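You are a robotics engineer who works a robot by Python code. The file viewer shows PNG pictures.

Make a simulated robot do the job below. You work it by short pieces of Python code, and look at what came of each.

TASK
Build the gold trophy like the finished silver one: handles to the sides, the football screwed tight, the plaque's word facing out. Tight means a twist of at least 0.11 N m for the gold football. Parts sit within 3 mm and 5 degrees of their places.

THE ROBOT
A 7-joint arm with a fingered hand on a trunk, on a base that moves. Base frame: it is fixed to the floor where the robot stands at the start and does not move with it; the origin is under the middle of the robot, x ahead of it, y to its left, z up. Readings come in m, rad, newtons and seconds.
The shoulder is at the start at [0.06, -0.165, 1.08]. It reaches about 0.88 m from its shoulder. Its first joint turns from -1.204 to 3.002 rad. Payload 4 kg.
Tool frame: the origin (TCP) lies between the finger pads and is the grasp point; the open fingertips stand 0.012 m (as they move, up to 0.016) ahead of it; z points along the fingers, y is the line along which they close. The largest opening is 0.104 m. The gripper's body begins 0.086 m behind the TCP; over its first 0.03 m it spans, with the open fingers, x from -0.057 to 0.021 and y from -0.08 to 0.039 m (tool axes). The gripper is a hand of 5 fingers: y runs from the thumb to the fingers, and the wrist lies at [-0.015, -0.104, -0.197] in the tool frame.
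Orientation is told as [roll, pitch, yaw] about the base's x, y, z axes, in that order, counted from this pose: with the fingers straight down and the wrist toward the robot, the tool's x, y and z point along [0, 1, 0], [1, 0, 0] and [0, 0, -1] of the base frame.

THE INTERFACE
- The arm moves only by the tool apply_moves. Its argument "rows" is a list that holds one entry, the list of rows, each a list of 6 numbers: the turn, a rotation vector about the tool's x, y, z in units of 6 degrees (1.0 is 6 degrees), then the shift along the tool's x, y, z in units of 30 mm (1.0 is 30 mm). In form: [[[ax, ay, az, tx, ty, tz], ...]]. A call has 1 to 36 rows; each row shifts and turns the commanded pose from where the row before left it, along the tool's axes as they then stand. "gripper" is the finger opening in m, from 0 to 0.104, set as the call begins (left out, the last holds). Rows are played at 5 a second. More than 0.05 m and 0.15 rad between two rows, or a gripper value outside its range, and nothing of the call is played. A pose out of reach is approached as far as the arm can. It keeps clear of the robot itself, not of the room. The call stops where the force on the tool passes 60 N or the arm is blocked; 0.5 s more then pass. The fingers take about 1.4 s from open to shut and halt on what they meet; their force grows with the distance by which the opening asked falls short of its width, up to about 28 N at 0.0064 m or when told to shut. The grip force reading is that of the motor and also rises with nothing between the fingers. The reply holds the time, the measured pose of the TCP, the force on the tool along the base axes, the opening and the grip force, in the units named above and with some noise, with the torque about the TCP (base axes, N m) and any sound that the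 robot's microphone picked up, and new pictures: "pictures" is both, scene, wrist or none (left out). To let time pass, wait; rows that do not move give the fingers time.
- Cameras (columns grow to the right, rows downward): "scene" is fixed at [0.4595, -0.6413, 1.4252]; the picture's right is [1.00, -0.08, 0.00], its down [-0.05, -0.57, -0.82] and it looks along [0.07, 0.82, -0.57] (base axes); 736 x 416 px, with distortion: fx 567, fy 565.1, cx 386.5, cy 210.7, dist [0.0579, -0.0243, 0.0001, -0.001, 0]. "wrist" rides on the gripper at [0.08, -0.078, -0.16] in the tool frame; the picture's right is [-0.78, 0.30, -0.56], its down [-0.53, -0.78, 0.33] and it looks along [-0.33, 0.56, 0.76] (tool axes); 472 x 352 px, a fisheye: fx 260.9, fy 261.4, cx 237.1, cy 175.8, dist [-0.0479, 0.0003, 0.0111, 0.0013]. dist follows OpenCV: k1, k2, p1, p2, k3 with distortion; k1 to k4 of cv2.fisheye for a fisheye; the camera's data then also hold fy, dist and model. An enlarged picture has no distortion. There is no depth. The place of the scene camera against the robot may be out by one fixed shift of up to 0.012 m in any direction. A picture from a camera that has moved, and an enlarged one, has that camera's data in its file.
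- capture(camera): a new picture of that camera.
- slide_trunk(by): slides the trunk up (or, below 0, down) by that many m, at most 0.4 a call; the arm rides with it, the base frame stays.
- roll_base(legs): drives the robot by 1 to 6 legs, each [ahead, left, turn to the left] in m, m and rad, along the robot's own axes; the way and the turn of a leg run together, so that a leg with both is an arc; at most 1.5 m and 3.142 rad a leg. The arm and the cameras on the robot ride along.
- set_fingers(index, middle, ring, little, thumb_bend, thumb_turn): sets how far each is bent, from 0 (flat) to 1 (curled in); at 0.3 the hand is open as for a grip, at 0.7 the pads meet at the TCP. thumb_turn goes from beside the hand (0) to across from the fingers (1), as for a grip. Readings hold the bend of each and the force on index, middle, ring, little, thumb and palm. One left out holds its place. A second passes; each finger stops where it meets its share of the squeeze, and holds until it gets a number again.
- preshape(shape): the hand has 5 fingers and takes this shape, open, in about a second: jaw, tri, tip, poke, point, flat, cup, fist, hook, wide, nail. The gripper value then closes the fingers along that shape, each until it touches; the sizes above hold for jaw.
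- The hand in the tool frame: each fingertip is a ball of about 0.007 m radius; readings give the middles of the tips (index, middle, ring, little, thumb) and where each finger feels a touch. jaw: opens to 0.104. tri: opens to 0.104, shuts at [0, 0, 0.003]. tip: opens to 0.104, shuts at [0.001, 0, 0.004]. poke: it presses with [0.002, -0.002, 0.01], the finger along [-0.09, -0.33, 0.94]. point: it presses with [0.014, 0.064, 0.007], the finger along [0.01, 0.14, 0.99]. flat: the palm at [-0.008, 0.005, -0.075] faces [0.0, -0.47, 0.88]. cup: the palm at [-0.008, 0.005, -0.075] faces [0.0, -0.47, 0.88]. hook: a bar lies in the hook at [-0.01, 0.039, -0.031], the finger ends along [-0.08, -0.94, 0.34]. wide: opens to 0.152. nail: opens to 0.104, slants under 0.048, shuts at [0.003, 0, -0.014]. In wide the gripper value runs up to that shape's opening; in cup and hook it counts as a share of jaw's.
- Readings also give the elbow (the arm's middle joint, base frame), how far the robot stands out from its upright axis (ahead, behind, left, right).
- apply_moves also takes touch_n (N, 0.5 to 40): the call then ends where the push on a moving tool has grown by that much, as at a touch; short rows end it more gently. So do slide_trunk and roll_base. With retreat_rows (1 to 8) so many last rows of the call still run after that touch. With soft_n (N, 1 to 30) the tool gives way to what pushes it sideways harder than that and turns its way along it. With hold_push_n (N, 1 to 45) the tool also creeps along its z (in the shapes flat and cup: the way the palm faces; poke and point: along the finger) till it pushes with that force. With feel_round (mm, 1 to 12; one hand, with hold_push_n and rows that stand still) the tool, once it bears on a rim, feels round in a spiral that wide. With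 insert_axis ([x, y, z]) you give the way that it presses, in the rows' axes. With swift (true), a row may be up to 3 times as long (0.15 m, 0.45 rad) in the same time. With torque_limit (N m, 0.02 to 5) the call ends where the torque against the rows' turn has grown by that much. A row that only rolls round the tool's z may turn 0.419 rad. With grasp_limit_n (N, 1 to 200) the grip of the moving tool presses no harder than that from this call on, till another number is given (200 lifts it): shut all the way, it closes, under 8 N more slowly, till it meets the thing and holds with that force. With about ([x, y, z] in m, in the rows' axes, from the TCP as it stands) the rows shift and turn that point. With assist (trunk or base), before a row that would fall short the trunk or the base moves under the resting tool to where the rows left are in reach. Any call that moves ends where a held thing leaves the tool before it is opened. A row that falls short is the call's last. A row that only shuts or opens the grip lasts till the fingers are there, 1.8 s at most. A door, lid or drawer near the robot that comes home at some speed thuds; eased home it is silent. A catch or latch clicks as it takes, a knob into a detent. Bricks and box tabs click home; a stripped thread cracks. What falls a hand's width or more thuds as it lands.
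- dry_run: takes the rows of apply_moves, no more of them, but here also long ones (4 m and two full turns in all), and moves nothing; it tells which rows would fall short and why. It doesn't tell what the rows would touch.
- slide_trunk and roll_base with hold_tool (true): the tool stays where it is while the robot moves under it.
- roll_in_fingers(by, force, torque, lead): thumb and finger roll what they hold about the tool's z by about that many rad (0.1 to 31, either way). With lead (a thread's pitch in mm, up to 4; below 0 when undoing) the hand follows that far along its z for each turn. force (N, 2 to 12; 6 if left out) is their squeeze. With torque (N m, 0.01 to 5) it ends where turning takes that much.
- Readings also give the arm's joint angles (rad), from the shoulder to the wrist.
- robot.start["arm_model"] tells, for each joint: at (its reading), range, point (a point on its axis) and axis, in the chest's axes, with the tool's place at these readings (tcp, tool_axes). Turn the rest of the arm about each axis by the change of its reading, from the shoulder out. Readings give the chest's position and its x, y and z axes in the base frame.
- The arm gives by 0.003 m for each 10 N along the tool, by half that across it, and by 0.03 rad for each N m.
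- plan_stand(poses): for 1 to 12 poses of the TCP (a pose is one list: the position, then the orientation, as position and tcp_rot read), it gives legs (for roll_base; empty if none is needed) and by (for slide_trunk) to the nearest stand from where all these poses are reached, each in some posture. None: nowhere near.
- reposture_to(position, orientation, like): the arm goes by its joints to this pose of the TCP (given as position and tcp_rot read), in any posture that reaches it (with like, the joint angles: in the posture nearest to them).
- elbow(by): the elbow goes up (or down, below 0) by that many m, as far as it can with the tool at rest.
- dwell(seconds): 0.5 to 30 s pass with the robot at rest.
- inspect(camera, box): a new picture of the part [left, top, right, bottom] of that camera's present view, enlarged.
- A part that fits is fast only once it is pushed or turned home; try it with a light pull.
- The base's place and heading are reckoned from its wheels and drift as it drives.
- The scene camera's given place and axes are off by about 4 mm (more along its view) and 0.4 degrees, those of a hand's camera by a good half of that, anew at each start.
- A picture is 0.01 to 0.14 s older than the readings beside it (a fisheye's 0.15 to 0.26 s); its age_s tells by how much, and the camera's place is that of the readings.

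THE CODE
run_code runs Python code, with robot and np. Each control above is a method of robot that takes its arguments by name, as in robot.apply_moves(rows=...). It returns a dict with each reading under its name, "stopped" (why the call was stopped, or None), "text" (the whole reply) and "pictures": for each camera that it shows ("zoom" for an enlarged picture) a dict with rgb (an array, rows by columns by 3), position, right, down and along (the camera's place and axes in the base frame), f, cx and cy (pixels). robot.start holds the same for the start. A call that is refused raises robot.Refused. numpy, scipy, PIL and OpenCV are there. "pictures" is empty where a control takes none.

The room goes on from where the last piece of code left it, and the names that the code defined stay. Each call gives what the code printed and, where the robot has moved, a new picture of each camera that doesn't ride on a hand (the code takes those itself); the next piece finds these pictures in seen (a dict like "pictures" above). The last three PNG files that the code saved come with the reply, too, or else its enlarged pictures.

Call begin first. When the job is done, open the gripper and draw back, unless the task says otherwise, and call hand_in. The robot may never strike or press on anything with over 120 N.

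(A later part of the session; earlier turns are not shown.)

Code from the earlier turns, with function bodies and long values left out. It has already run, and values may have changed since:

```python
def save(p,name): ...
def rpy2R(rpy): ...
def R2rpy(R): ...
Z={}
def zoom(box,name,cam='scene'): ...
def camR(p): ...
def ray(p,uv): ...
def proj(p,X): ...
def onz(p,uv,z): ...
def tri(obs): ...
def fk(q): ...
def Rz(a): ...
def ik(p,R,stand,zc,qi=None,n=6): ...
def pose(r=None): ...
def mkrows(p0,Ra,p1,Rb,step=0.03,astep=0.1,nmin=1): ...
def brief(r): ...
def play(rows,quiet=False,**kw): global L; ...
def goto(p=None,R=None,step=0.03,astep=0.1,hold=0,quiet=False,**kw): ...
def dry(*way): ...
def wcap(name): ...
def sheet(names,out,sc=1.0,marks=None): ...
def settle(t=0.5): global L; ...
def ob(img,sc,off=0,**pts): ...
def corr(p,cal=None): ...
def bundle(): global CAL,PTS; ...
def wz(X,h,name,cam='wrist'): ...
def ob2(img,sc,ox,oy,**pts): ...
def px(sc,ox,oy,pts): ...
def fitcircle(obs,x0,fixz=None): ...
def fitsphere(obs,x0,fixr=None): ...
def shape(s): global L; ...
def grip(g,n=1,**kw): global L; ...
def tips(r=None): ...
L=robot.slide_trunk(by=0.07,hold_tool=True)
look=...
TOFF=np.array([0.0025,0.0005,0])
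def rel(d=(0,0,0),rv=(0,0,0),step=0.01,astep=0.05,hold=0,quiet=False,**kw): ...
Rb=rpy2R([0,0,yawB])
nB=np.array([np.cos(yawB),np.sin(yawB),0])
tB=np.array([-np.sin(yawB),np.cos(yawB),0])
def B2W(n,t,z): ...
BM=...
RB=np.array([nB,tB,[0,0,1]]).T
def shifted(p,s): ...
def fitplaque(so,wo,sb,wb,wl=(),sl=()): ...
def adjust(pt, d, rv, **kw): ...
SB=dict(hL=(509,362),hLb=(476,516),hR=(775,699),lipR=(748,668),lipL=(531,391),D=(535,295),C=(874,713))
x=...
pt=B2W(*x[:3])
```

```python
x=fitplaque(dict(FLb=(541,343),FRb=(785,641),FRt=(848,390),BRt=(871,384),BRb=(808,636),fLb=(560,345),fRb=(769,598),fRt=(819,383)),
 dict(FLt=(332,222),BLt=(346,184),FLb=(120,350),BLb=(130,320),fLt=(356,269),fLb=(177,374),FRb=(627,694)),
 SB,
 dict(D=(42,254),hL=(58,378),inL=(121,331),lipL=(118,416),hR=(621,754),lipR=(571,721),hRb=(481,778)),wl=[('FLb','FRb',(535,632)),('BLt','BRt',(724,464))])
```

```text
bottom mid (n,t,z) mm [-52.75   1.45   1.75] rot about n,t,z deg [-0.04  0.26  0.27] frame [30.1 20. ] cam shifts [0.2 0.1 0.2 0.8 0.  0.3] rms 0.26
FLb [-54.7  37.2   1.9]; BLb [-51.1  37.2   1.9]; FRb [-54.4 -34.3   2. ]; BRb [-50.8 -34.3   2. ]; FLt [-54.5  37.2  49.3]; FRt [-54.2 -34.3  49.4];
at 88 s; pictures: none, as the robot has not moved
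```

```python
rel(-0.0014*tB,step=0.001,quiet=True)
rel([0,0,-0.010],step=0.001,touch_n=2.5,hold=2);print(L['fingertips'],L.get('mean force'))
look(B2W(-45,0,10),hs=40,hw=55)
```

```text
pos [0.782  0.0232 0.8822] rot [-0.025 -0.053  0.282] F [0.5, 0.0, 0.2] T [-0.04, -0.02, 0.0] open 0.0022 grip 13.9 ff [4.4, 8.7, 0.0, 0.1, 13.0, 0.0] stop stopped in row 11: the force on the tool changed by as much as was asked; the commanded pose now lies on the row's line, as far along as the tool got {}
[[0.0079, 0.0058, 0.0038], [-0.0067, 0.0035, 0.0032], [-0.0254, -0.0032, -0.0658], [-0.0361, -0.0054, -0.0703], [0.001, -0.0083, 0.002]] None
at 92 s; pictures: scene, lk_s.png, lk_w.png
```

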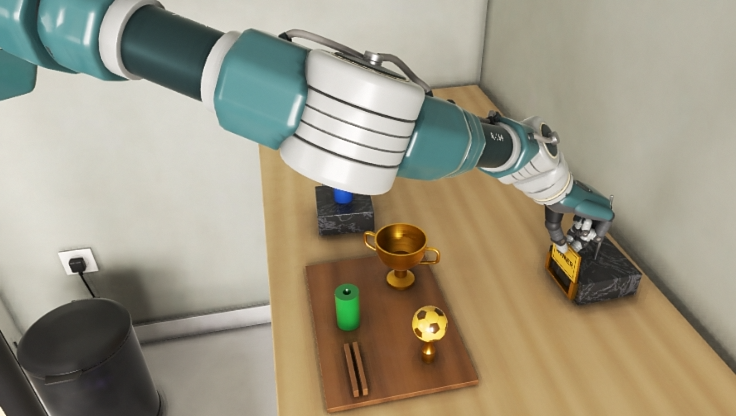

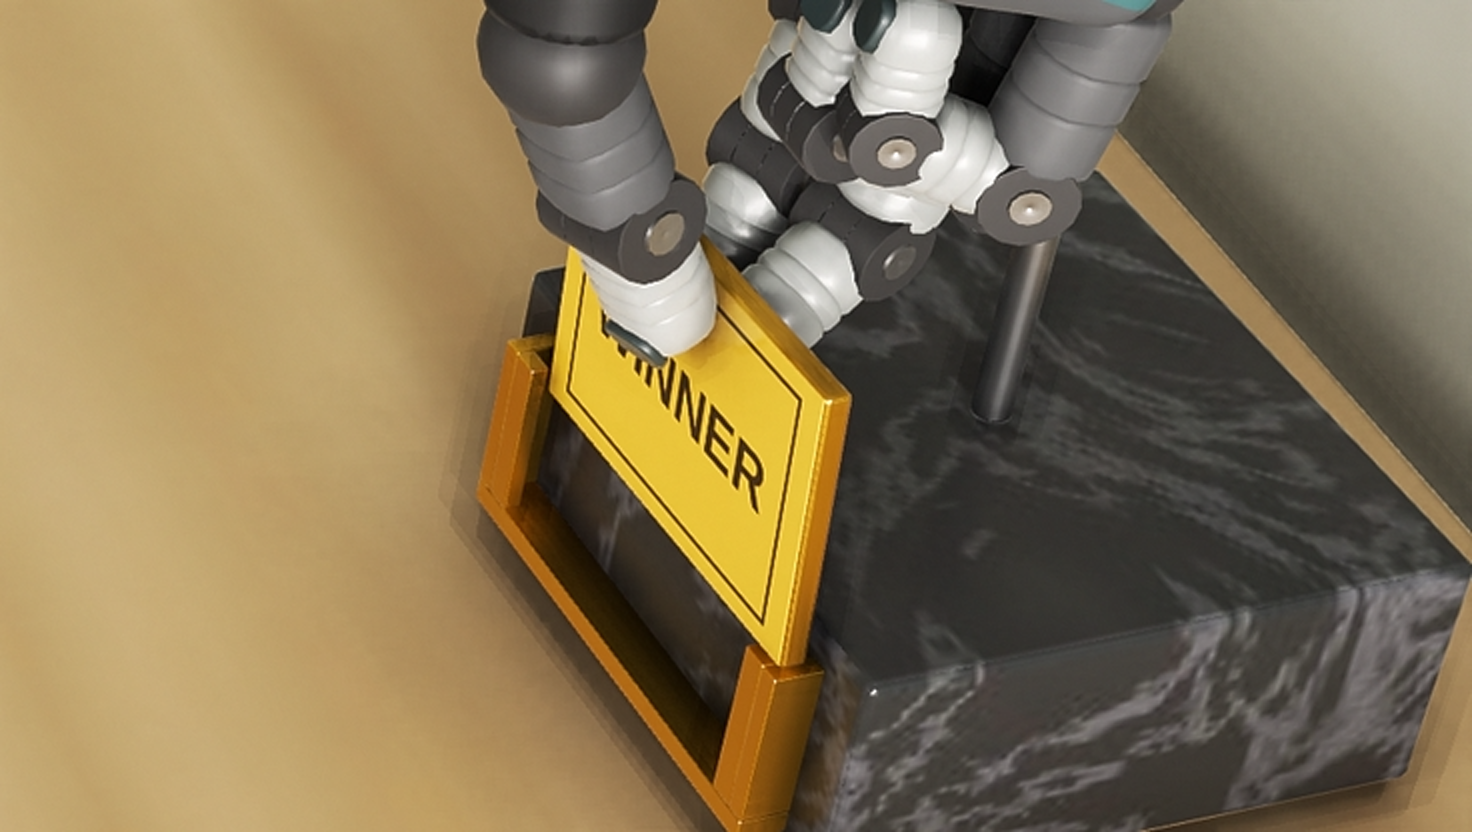

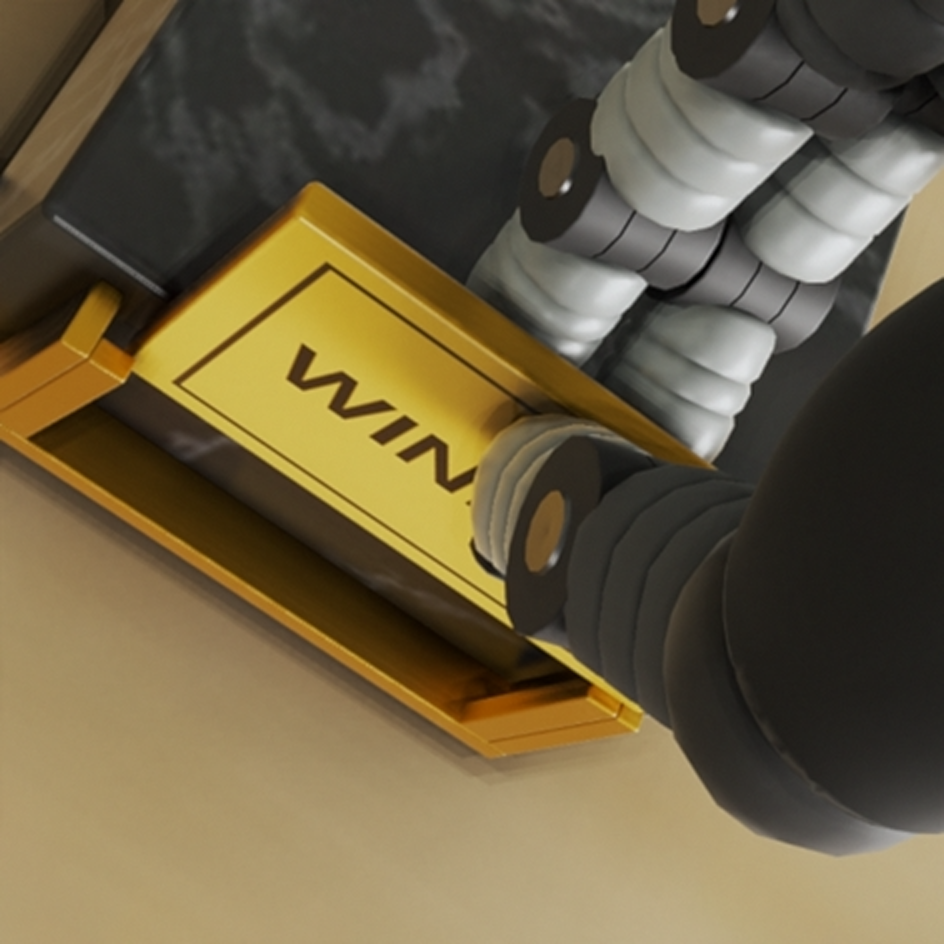

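```python
SB2=dict(hL=(508,341),hLb=(476,494),hR=(775,677),lipR=(747,647),lipL=(530,370),D=(535,273),C=(873,692))
x=fitplaque(dict(FLb=(550,391),FRb=(779,668),FRt=(828,404),BRt=(851,398),BRb=(803,662),fLb=(567,391),fRb=(763,625),fRt=(801,400)),
 dict(FLt=(301,216),BLt=(316,180),fLt=(329,264),fLb=(176,383),FRb=(641,722)),
 SB2,
 dict(D=(46,211),hL=(59,339),lipL=(124,381),hR=(637,732),hRb=(488,757)),wl=[('FLb','FRb',(511,628)),('FLb','FRb',(140,376)),('BLt','BRt',(711,464))])
```

```text
bottom mid (n,t,z) mm [-54.    -3.52  -5.73] rot about n,t,z deg [-4.65  0.03 -2.14] frame [30.3 19.9] cam shifts [ 0.2  0.1  0.2 -0.3 -2.7 -0.4] rms 0.26
FLb [-54.5  32.2  -8.4]; BLb [-50.9  32.   -8.4]; FRb [-57.1 -39.   -2.6]; BRb [-53.5 -39.2  -2.6]; FLt [-54.4  36.   38.8]; FRt [-57.  -35.2  44.6];
at 92 s; pictures: none, as the robot has not moved
```

```python
pt=B2W(*x[:3]);rv=-x[3:6]/100;rv[0]-=np.radians(1.0)
adjust(pt,B2W(-52.7,0,-2.5)-pt,RB@rv,step=0.001,astep=0.02,hold=2,touch_n=4);print(L['fingertips'])
look(B2W(-45,0,10),hs=40,hw=55)
```

```text
pos [0.7819 0.0242 0.8835] rot [ 0.035 -0.066  0.315] F [1.0, -0.7, 0.3] T [-0.01, 0.0, -0.01] open 0.0022 grip 14.0 ff [4.6, 8.2, 0.1, 0.0, 12.8, 0.1] stop None {}
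[[0.0079, 0.0058, 0.0038], [-0.0067, 0.0035, 0.0032], [-0.0254, -0.0032, -0.0658], [-0.0361, -0.0054, -0.0703], [0.001, -0.0083, 0.002]]
at 94 s; pictures: scene, lk_s.png, lk_w.png
```

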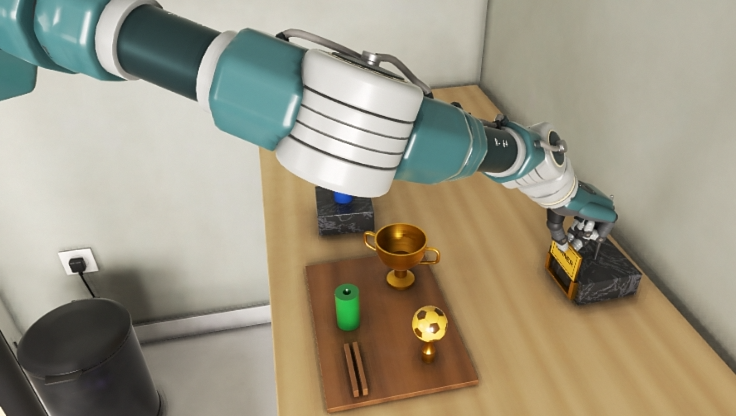

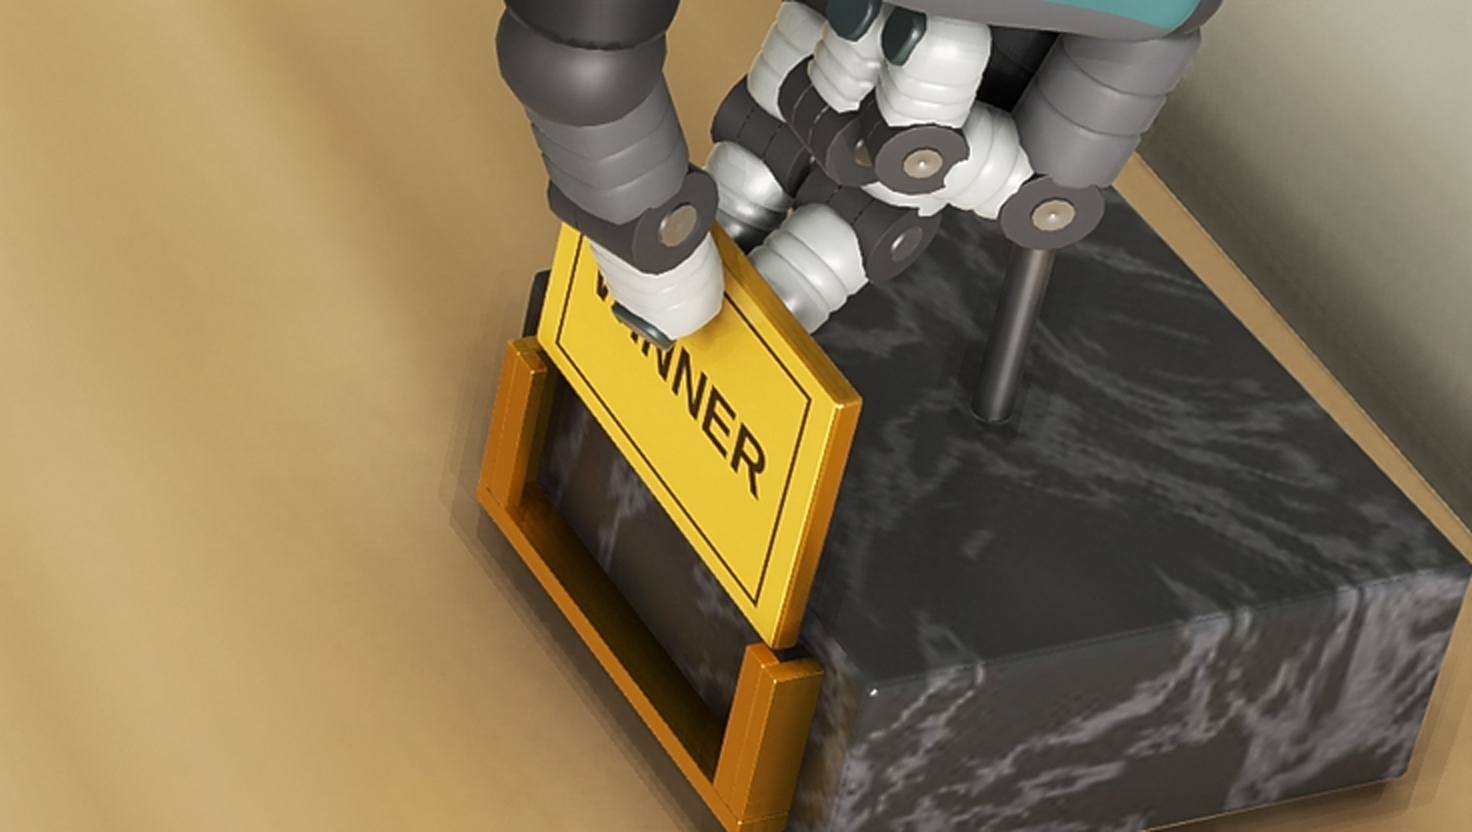

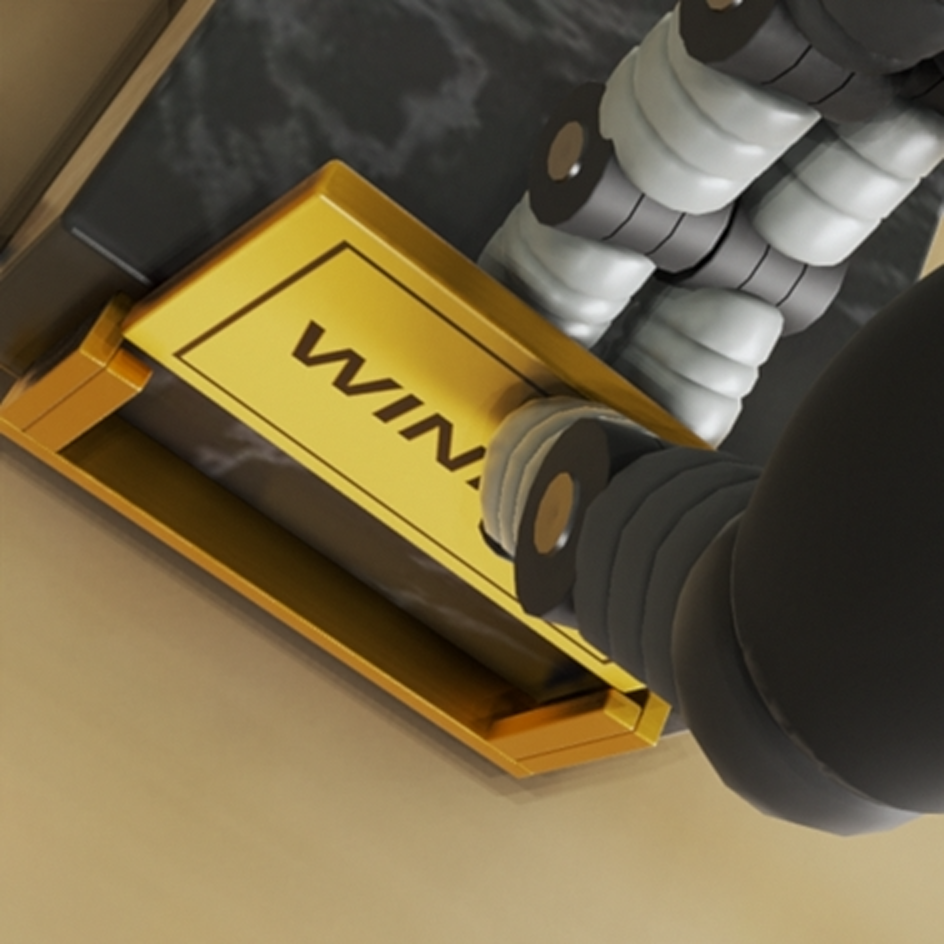

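```python
x=fitplaque(dict(FLb=(537,340),FRb=(773,650),FRt=(838,406),BRt=(862,402),BRb=(796,646),fLb=(555,344),fRb=(757,606),fRt=(811,399)),
 dict(FLt=(319,195),BLt=(333,158),fLt=(345,242),fLb=(176,355),FLb=(121,331),FRb=(627,693),fRb=(606,662)),
 SB2,
 dict(D=(64,224),hL=(78,349),lipL=(141,389),hR=(656,744),hRb=(520,778),lipR=(603,712)),wl=[('FLb','FRb',(520,620)),('BLt','BRt',(715,447))])
```

```text
bottom mid (n,t,z) mm [-53.01   1.8   -3.44] rot about n,t,z deg [ 1.45  0.02 -0.03] frame [30.1 19.9] cam shifts [ 0.2  0.1  0.1 -0.2 -0.9 -0. ] rms 0.25
FLb [-54.8  37.5  -2.3]; BLb [-51.2  37.5  -2.3]; FRb [-54.8 -33.9  -4.1]; BRb [-51.2 -33.9  -4.1]; FLt [-54.8  36.3  45.1]; FRt [-54.8 -35.1  43.2];
at 94 s; pictures: none, as the robot has not moved
```

```python
rel(-0.0015*tB,step=0.0005,hold=1,quiet=True)
rel([0,0,-0.004],step=0.0007,touch_n=2.5,hold=2);print(L['fingertips'],L.get('mean force'))
look(B2W(-45,0,10),hs=40,hw=55)
```

```text
pos [0.7837 0.0231 0.8816] rot [ 0.035 -0.066  0.315] F [0.3, -0.1, 0.3] T [0.01, -0.02, -0.02] open 0.0022 grip 14.5 ff [4.5, 8.2, 0.0, 0.1, 12.8, 0.0] stop None {}
[[0.0079, 0.0058, 0.0038], [-0.0067, 0.0035, 0.0032], [-0.0254, -0.0032, -0.0658], [-0.0361, -0.0054, -0.0703], [0.001, -0.0083, 0.002]] [-0.36, -0.26, 0.34]
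at 96 s; pictures: scene, lk_s.png, lk_w.png
```

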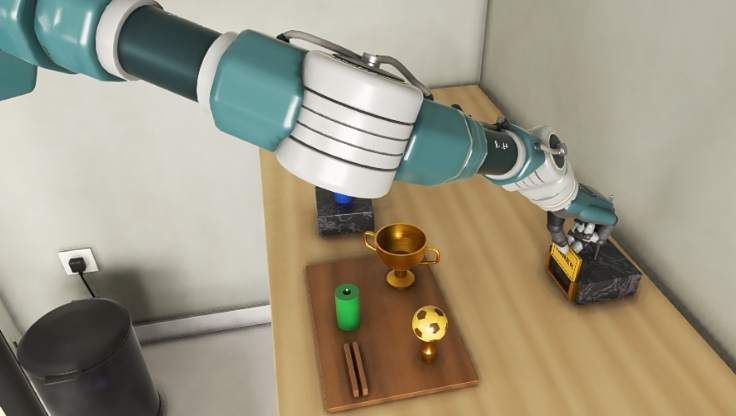

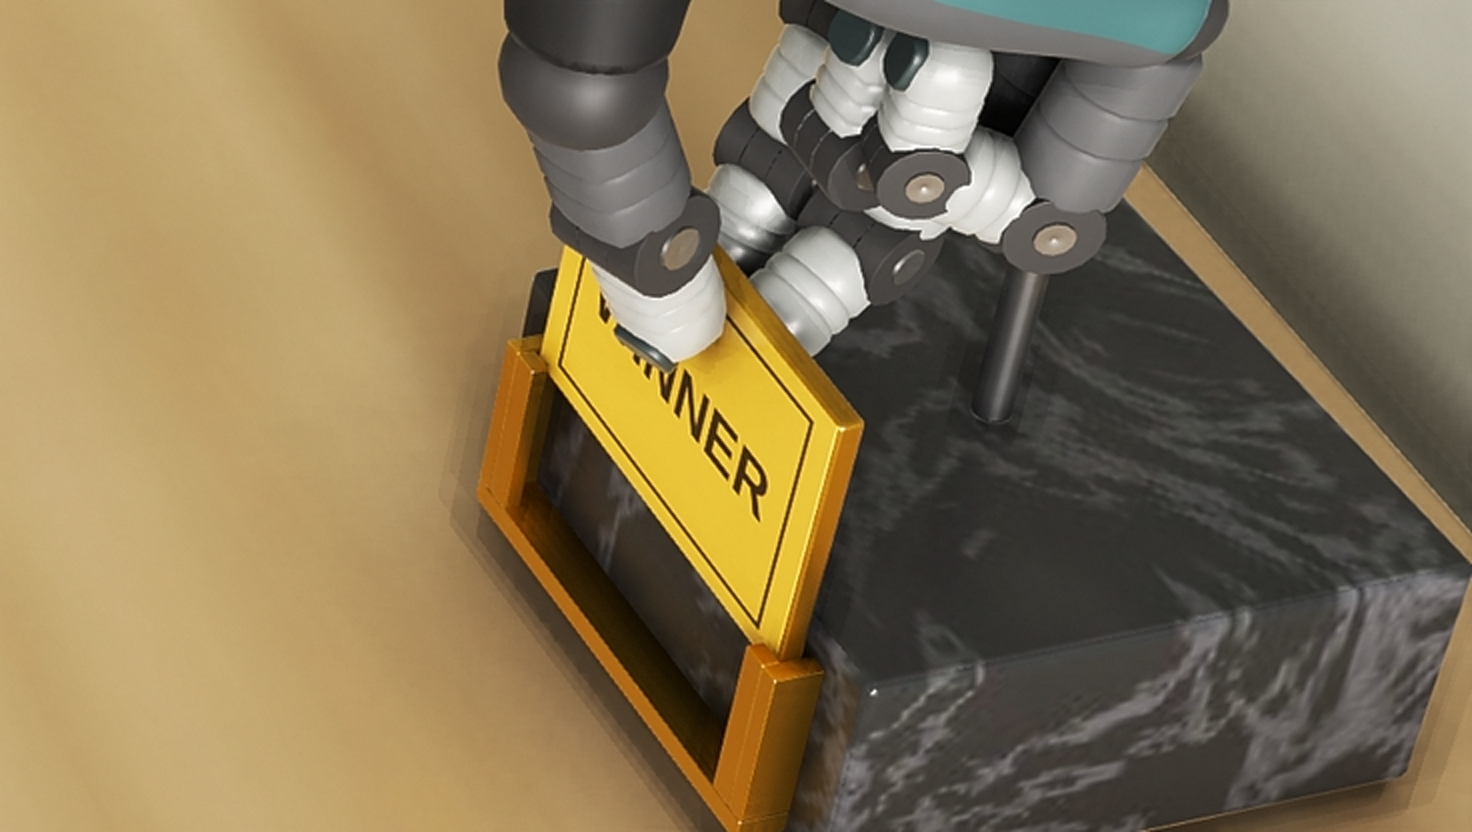

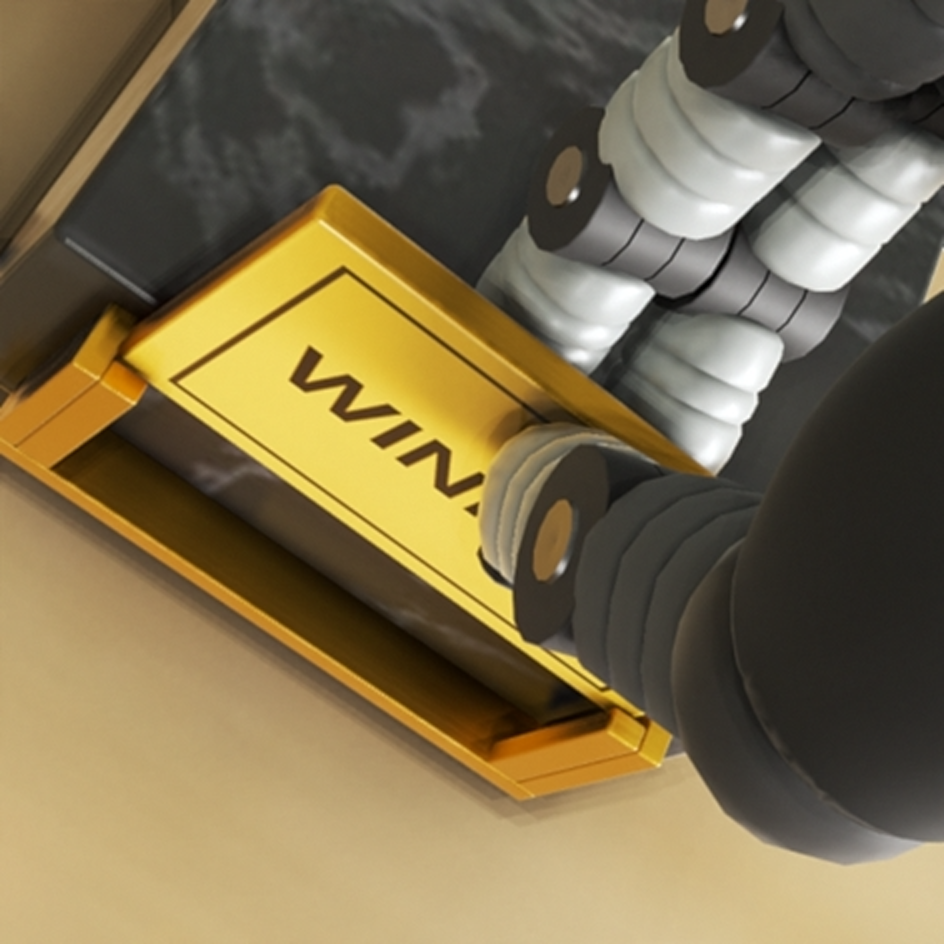

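```python
adjust(B2W(-52.7,0,-6),[0,0,-0.002],-np.radians(1.3)*nB,step=0.001,astep=0.01,touch_n=3)
if not L['stopped']:
    rel([0,0,-0.022],step=0.001,touch_n=3,hold=2);print(L['fingertips'],L.get('mean force'))
look(B2W(-45,0,0),hs=40,hw=55)
```

```text
pos [0.7837 0.0242 0.8795] rot [ 0.015 -0.061  0.315] F [-0.6, -1.4, -0.1] T [-0.03, 0.01, 0.02] open 0.0022 grip 13.7 ff [4.6, 8.4, 0.1, 0.1, 13.0, 0.0] stop None {}
pos [0.7815 0.0238 0.8597] rot [ 0.015 -0.061  0.315] F [1.7, -0.4, 1.0] T [0.0, -0.03, 0.0] open 0.0008 grip 14.1 ff [3.5, 9.4, 0.0, 0.0, 11.7, 0.0] stop stopped in row 22: the force on the tool changed by as much as was asked; the commanded pose now lies on the row's line, as far along as the tool got {}
[[0.0089, 0.0062, 0.0035], [-0.0062, 0.003, 0.003], [-0.0254, -0.0032, -0.0658], [-0.0361, -0.0054, -0.0703], [0.0013, -0.0102, 0.0019]] None
at 102 s; pictures: scene, lk_s.png, lk_w.png
```

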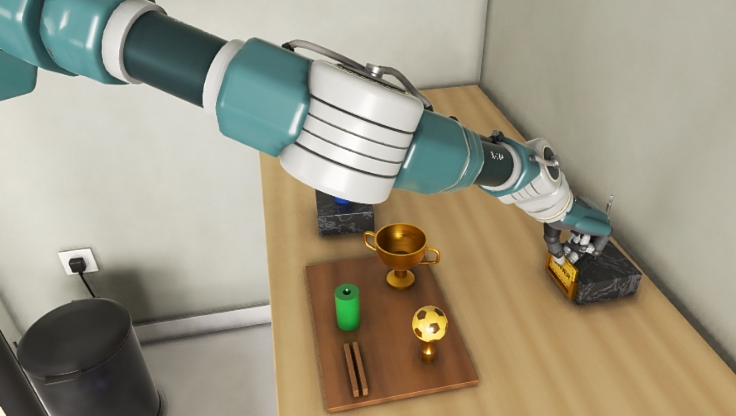

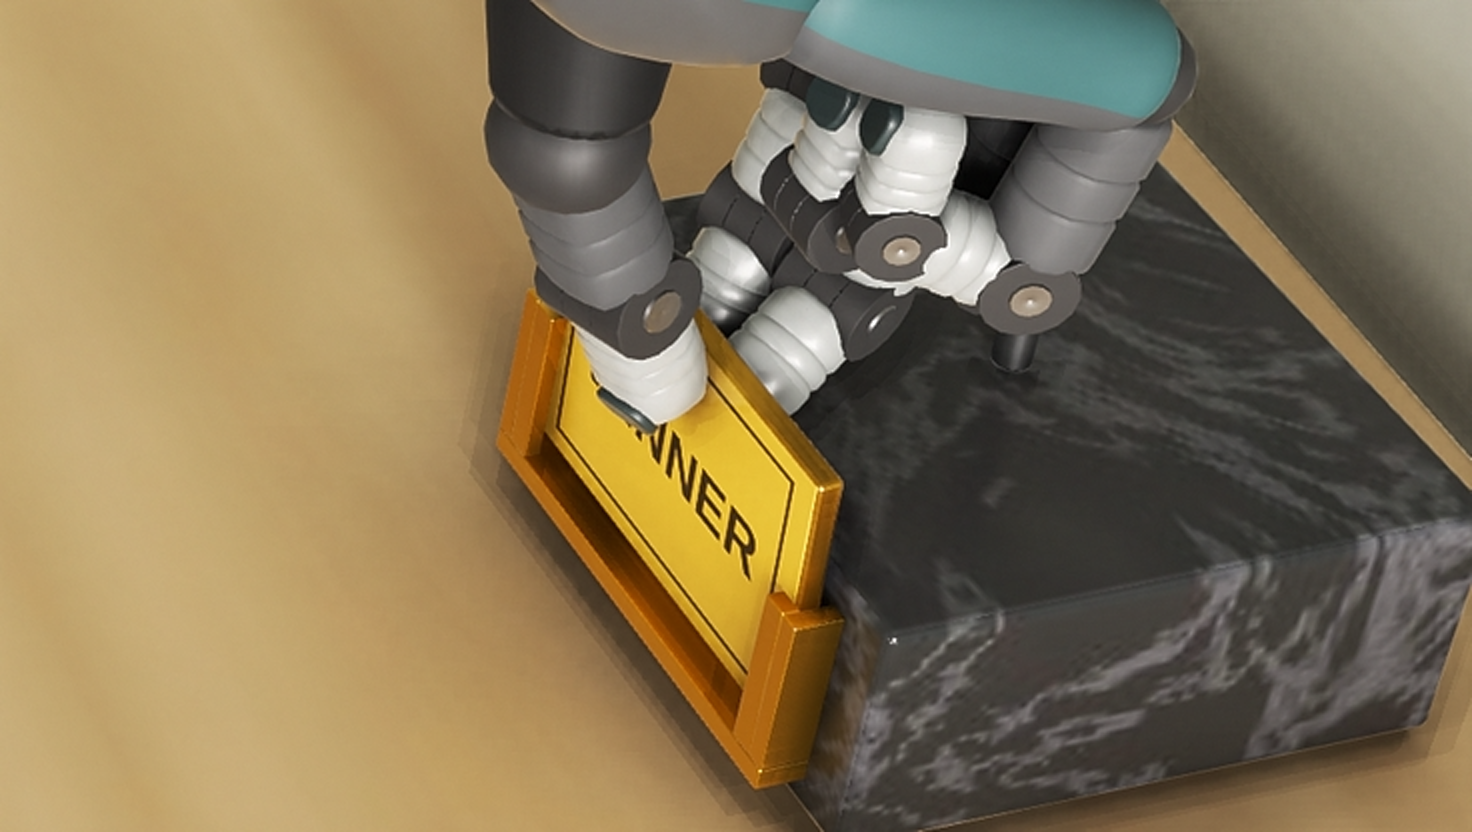

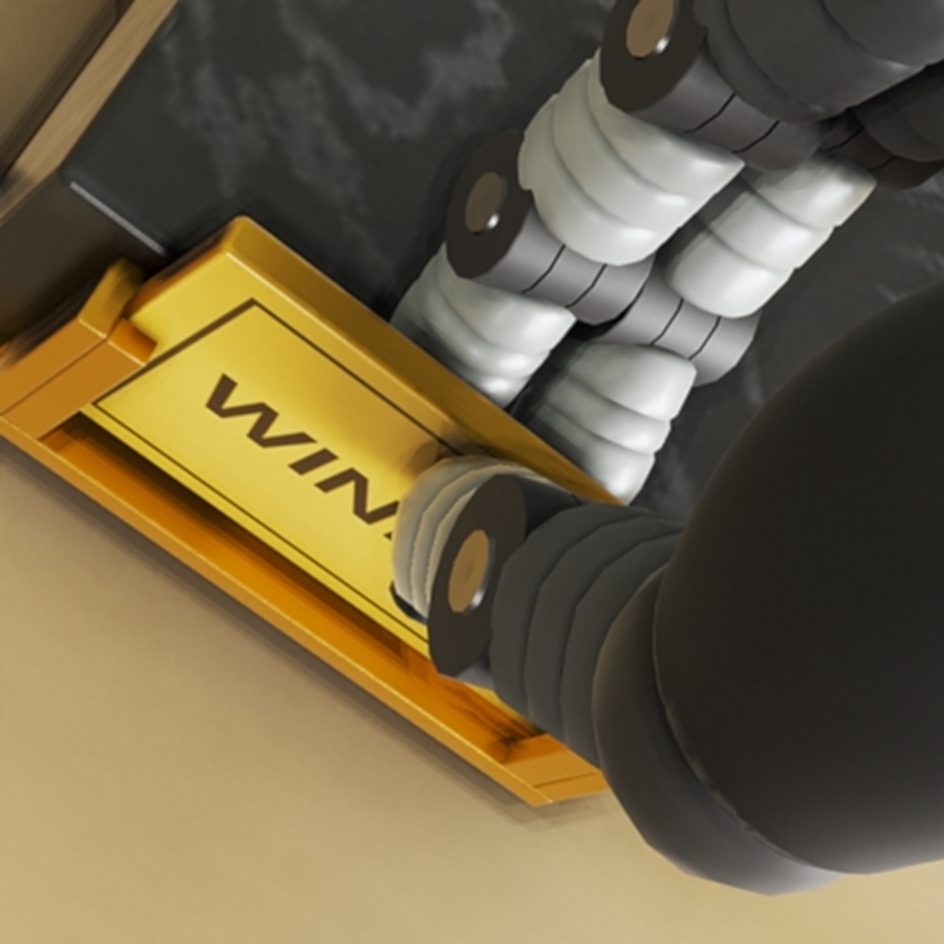

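```python
rel(0.0008*nB,step=0.0005,quiet=True)
rel([0,0,-0.004],step=0.0007,touch_n=3,hold=2);print(L.get('mean force'))
grip(0.016,4);brief(L)
rel([-0.001,0,0.03],step=0.005,touch_n=4)
rel([-0.03,0,0.02],step=0.01,hold=2)
look(B2W(-45,0,-5),hs=40,hw=55)
```

```text
pos [0.7826 0.024  0.8563] rot [ 0.013 -0.061  0.315] F [0.9, -1.8, 0.9] T [0.02, -0.03, 0.02] open 0.0009 grip 14.5 ff [3.7, 8.8, 0.1, 0.1, 12.3, 0.0] stop None {}
[0.49, -2.79, 0.66]
pos [0.7812 0.0275 0.8552] rot [ 0.016 -0.066  0.328] F [-6.9, 3.2, 0.0] T [-0.1, -0.21, 0.14] open 0.0176 grip 0.0 ff [0.1, 6.8, 0.0, 0.1, 0.1, 0.0] stop None {}
pos [0.7819 0.0232 0.8657] rot [ 0.017 -0.064  0.313] F [-5.1, -3.7, 1.4] T [0.14, -0.23, -0.12] open 0.0183 grip 0.0 ff [0.0, 5.8, 0.0, 0.1, 0.1, 0.0] stop stopped in row 5: the force on the tool changed by as much as was asked; the commanded pose now lies on the row's line, as far along as the tool got {}
pos [0.7525 0.0243 0.8856] rot [ 0.016 -0.059  0.317] F [-0.7, 0.6, -0.4] T [-0.01, 0.01, -0.01] open 0.0183 grip 0.0 ff [0.1, 0.0, 0.0, 0.0, 0.1, 0.0] stop None {}
at 110 s; pictures: scene, lk_s.png, lk_w.png
```

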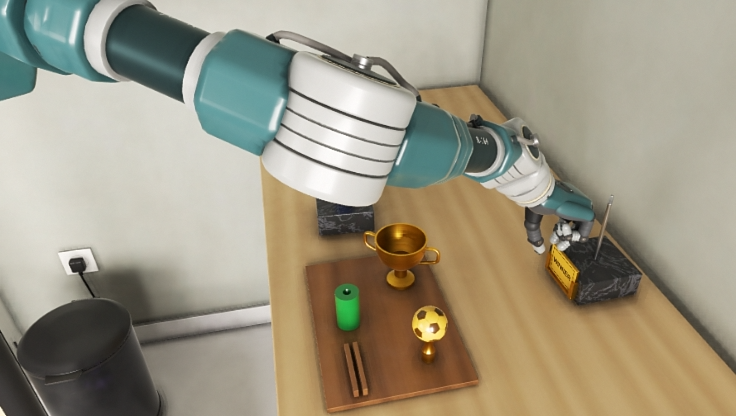

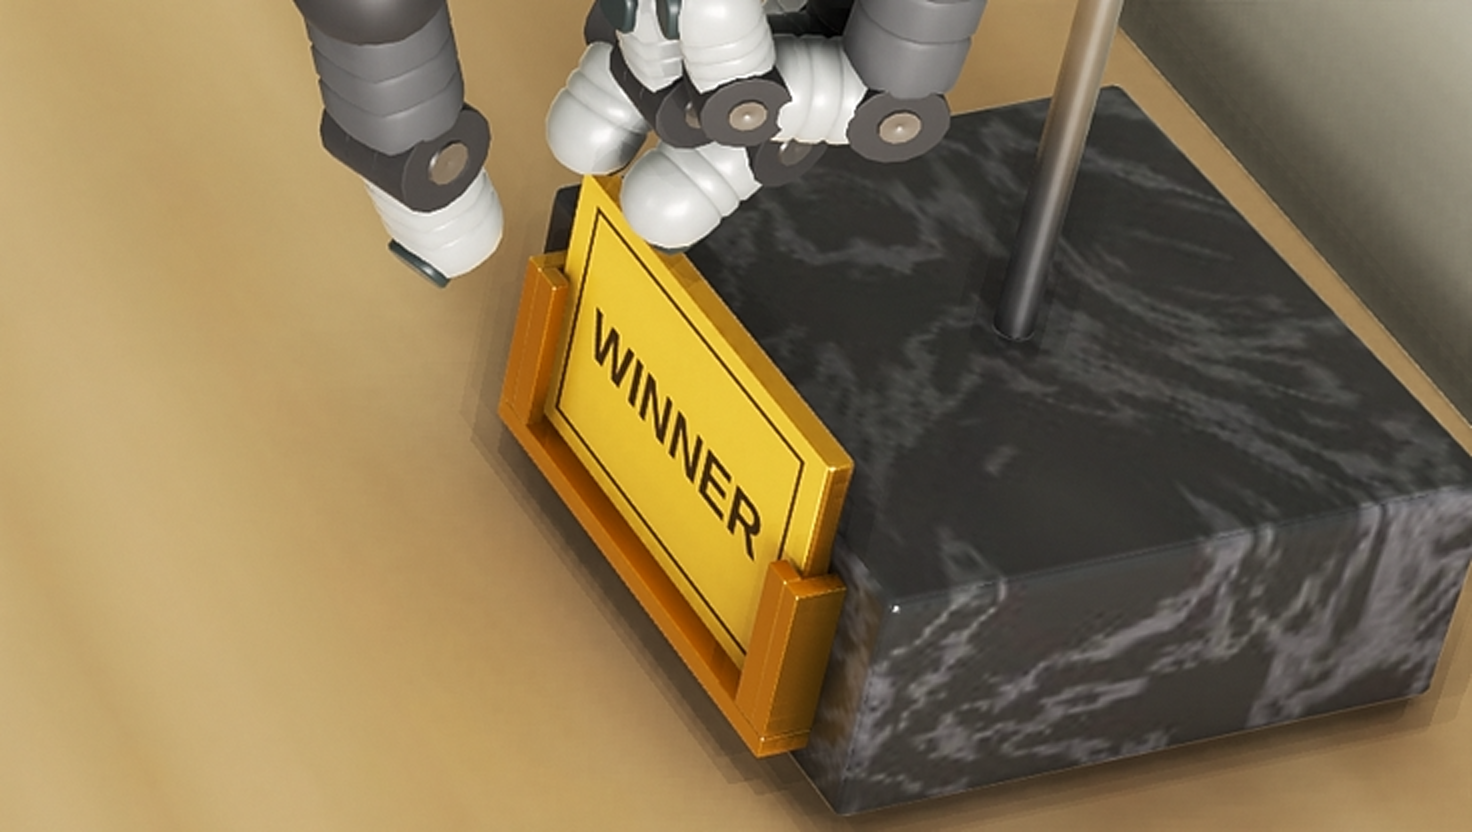

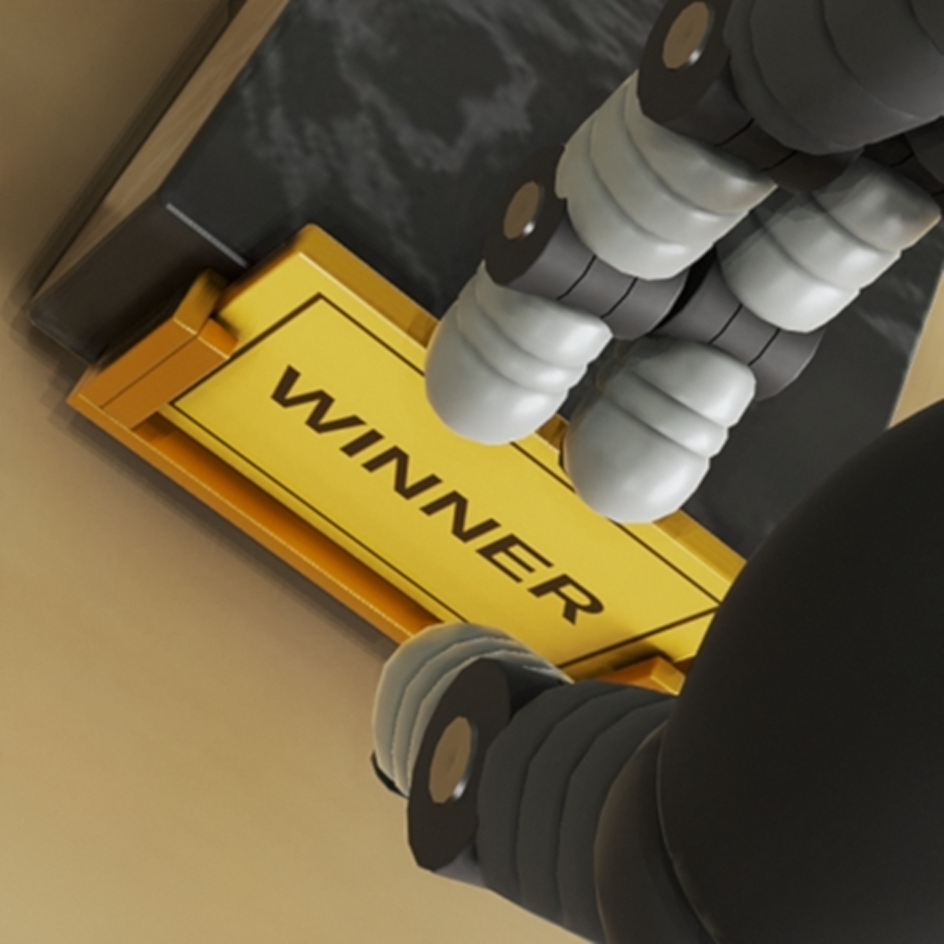

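```python
SB3=dict(hL=(530,258),hLb=(498,412),hR=(797,595),lipR=(769,564),lipL=(551,287),D=(557,190),C=(895,608),A=(1115,86),hRb=(760,757))
for k,uv in SB3.items(): print(k,(proj(Z['lksc'],BM[k])*2+.5-uv).round(1),end=' ')
print()
x=fitplaque(dict(FRt=(832,469),BRt=(855,465),FLt=(583,176),fLb=(555,408),fLt=(598,208),fRt=(803,461)),
 dict(FLt=(298,251),BLt=(311,222),fLt=(319,294),fLb=(170,402)),
 SB3,dict(D=(160,203),hL=(173,317),lipL=(229,356),hLb=(66,401)),wl=[('BLt','BRt',(745,560))])
print('ledge top approx', -36+3)
```

```text
hL [-0.5 -3. ] hLb [-0.3  3.9] hR [-1.6 -1.9] lipR [-1.1 -5.9] lipL [ 2.6 -1.3] D [-0.8  0.2] C [-2.5  1.4] A [0.6 1.8] hRb [-3.8  2.1] 
bottom mid (n,t,z) mm [-52.2    0.35 -31.85] rot about n,t,z deg [-0.16  0.01  0.21] frame [30.2 20. ] cam shifts [-0.   0.1  0.1 -1.1 -0.2 -0.1] rms 0.35
FLb [-54.1  36.1 -31.7]; BLb [-50.5  36.1 -31.7]; FRb [-53.9 -35.4 -31.5]; BRb [-50.3 -35.4 -31.5]; FLt [-54.1  36.2  15.7]; FRt [-53.9 -35.3  15.9]; 
ledge top approx -33
at 110 s; pictures: none, as the robot has not moved
```

```python
COL=np.array([0.4465,-0.037,0.868]);Rc=rpy2R([0,0,0])
way=[([0.73,0.02,0.97],Rb),([0.50,-0.037,0.97],Rc),(COL+[0,0,0.05]-Rc@TOFF,Rc),(COL+[0,0,0.025]-Rc@TOFF,Rc)]
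r=dry(*way)
if 'would fall short' not in r['text']:
    for i,w in enumerate(way):
        goto(*w,quiet=True,step=0.025,**(dict(gripper=0.056) if i==1 else {}))
        if L['stopped']:break
    settle();brief(L);print(L['fingertips'])
    ring=lambda c,r,n=16:[np.array(c)+r*np.array([np.cos(a),np.sin(a),0]) for a in np.linspace(0,2*np.pi,n,endpoint=False)]
    look(COL+[0,0,0.005],hs=50,hw=65,marks=ring(COL,0.017)+list(tips()[[0,1,4]]))
```

```text
every row is in reach
fingertips at the last pose, as now bent (base frame): [[0.462, -0.03, 0.89], [0.463, -0.047, 0.889], [0.44, -0.064, 0.948], [0.439, -0.075, 0.955], [0.431, -0.038, 0.89]]
pos [ 0.4453 -0.0405  0.8931] rot [ 0.002 -0.003 -0.006] F [0.1, 0.0, 0.1] T [0.01, -0.01, -0.03] open 0.0546 grip 0.1 ff [0.0, 0.0, 0.0, 0.1, 0.0, 0.0] stop None {}
[[0.0086, 0.0353, 0.0045], [-0.0076, 0.0352, 0.0047], [-0.0253, -0.0066, -0.0547], [-0.0363, -0.0075, -0.0629], [0.0003, -0.0362, 0.0033]]
at 117 s; pictures: scene, lk_s.png, lk_w.png
```

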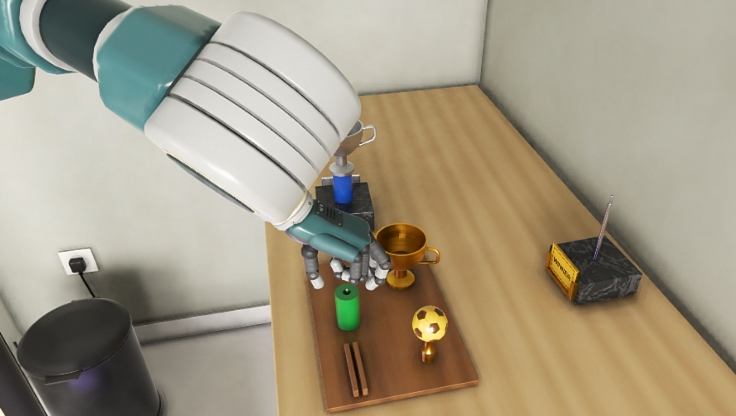

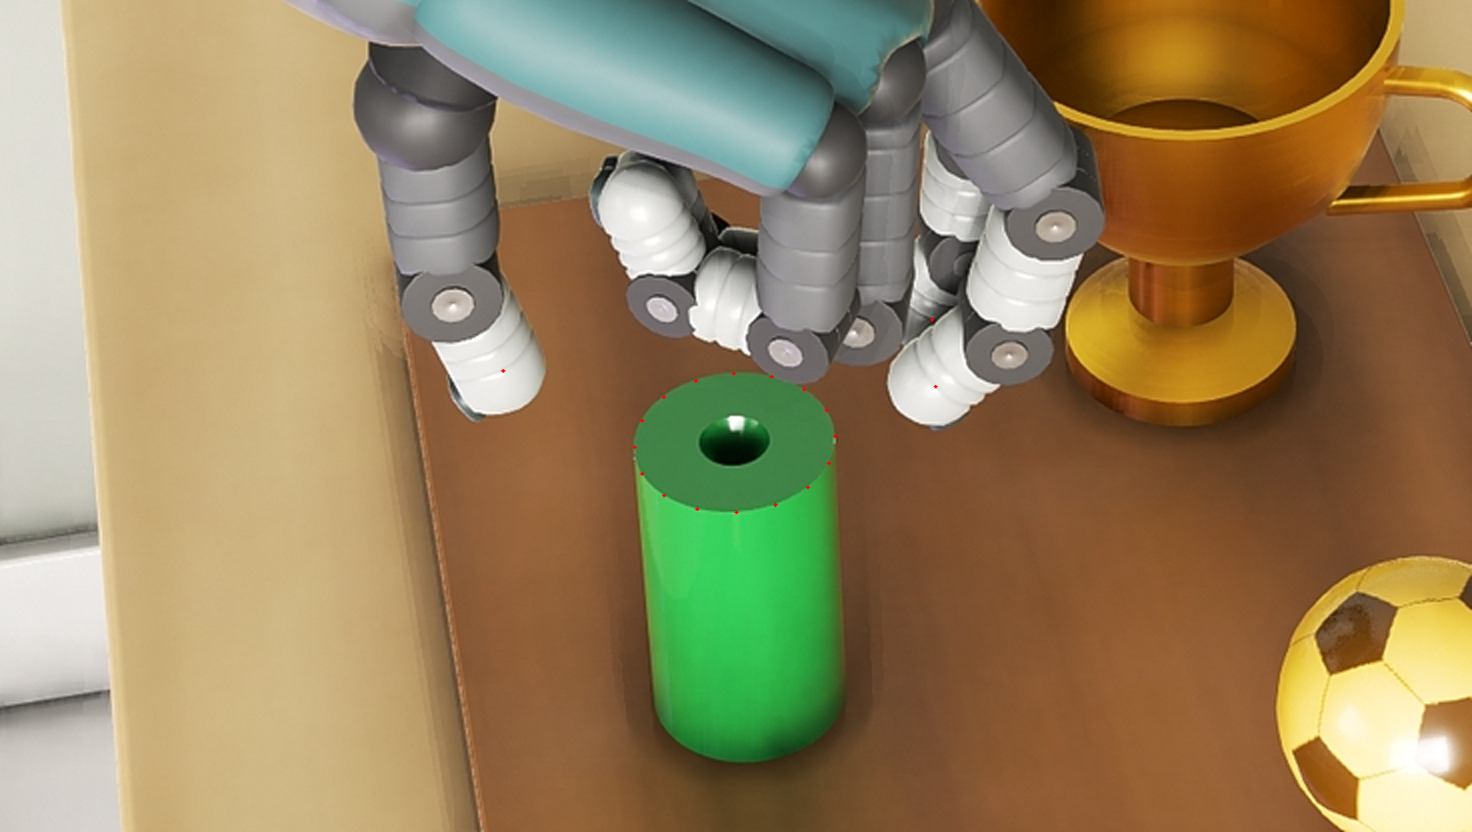

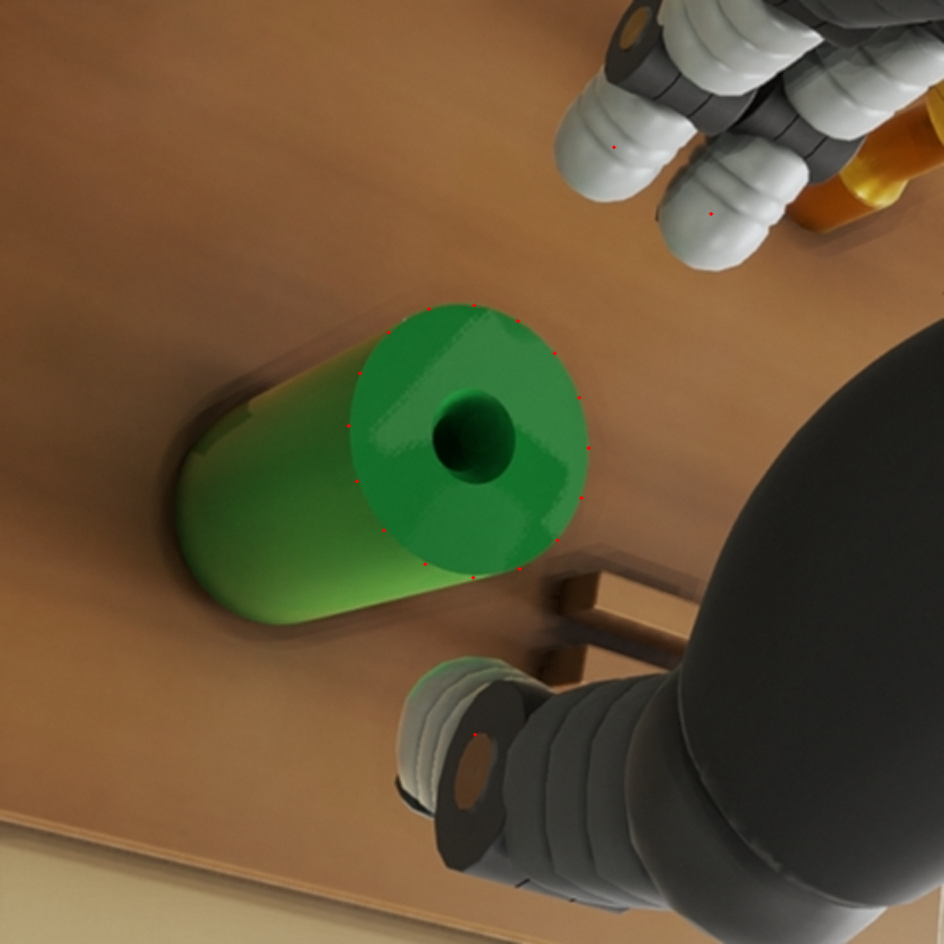

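```python
z=Z['lkw'];p,R=z['tcp'];print(R.T@(z['position']-p))
rel([0.001,0.003,0],rv=[-0.002,0.003,0.0],step=0.002,quiet=True)
rel([0,0,-0.030],step=0.005,touch_n=3,hold=1)
grip(0.0,6,grasp_limit_n=7);brief(L);print(L['fingertips'],L['touch'],L.get('mean force'))
look(COL+[0,0,-0.015],hs=50,hw=65,marks=ring(COL,0.017)+ring(COL-[0,0,0.06],0.017))
```

```text
[ 0.0798 -0.0789 -0.1586]
pos [ 0.4465 -0.0377  0.8619] rot [ 0.002  0.007 -0.006] F [0.1, -1.5, 0.1] T [-0.03, -0.03, -0.01] open 0.0546 grip 0.1 ff [0.1, 0.0, 0.0, 0.0, 0.0, 0.0] stop None {}
pos [ 0.4465 -0.0379  0.8621] rot [ 0.002  0.005 -0.008] F [0.6, 0.2, 0.0] T [-0.03, -0.02, -0.01] open 0.0275 grip 6.1 ff [1.8, 3.6, 0.0, 0.0, 5.1, 0.0] stop None {}
[[0.0089, 0.0206, 0.0045], [-0.0083, 0.0205, 0.0033], [-0.025, -0.0061, -0.0635], [-0.037, -0.0064, -0.0702], [0.0, -0.0216, 0.0037]] [[0.0075, 0.0154, 0.0037], [-0.0062, 0.0162, 0.0043], None, None, [-0.0001, -0.0169, 0.0023]] [0.29, 0.03, 0.19]
at 123 s; pictures: scene, lk_s.png, lk_w.png
```

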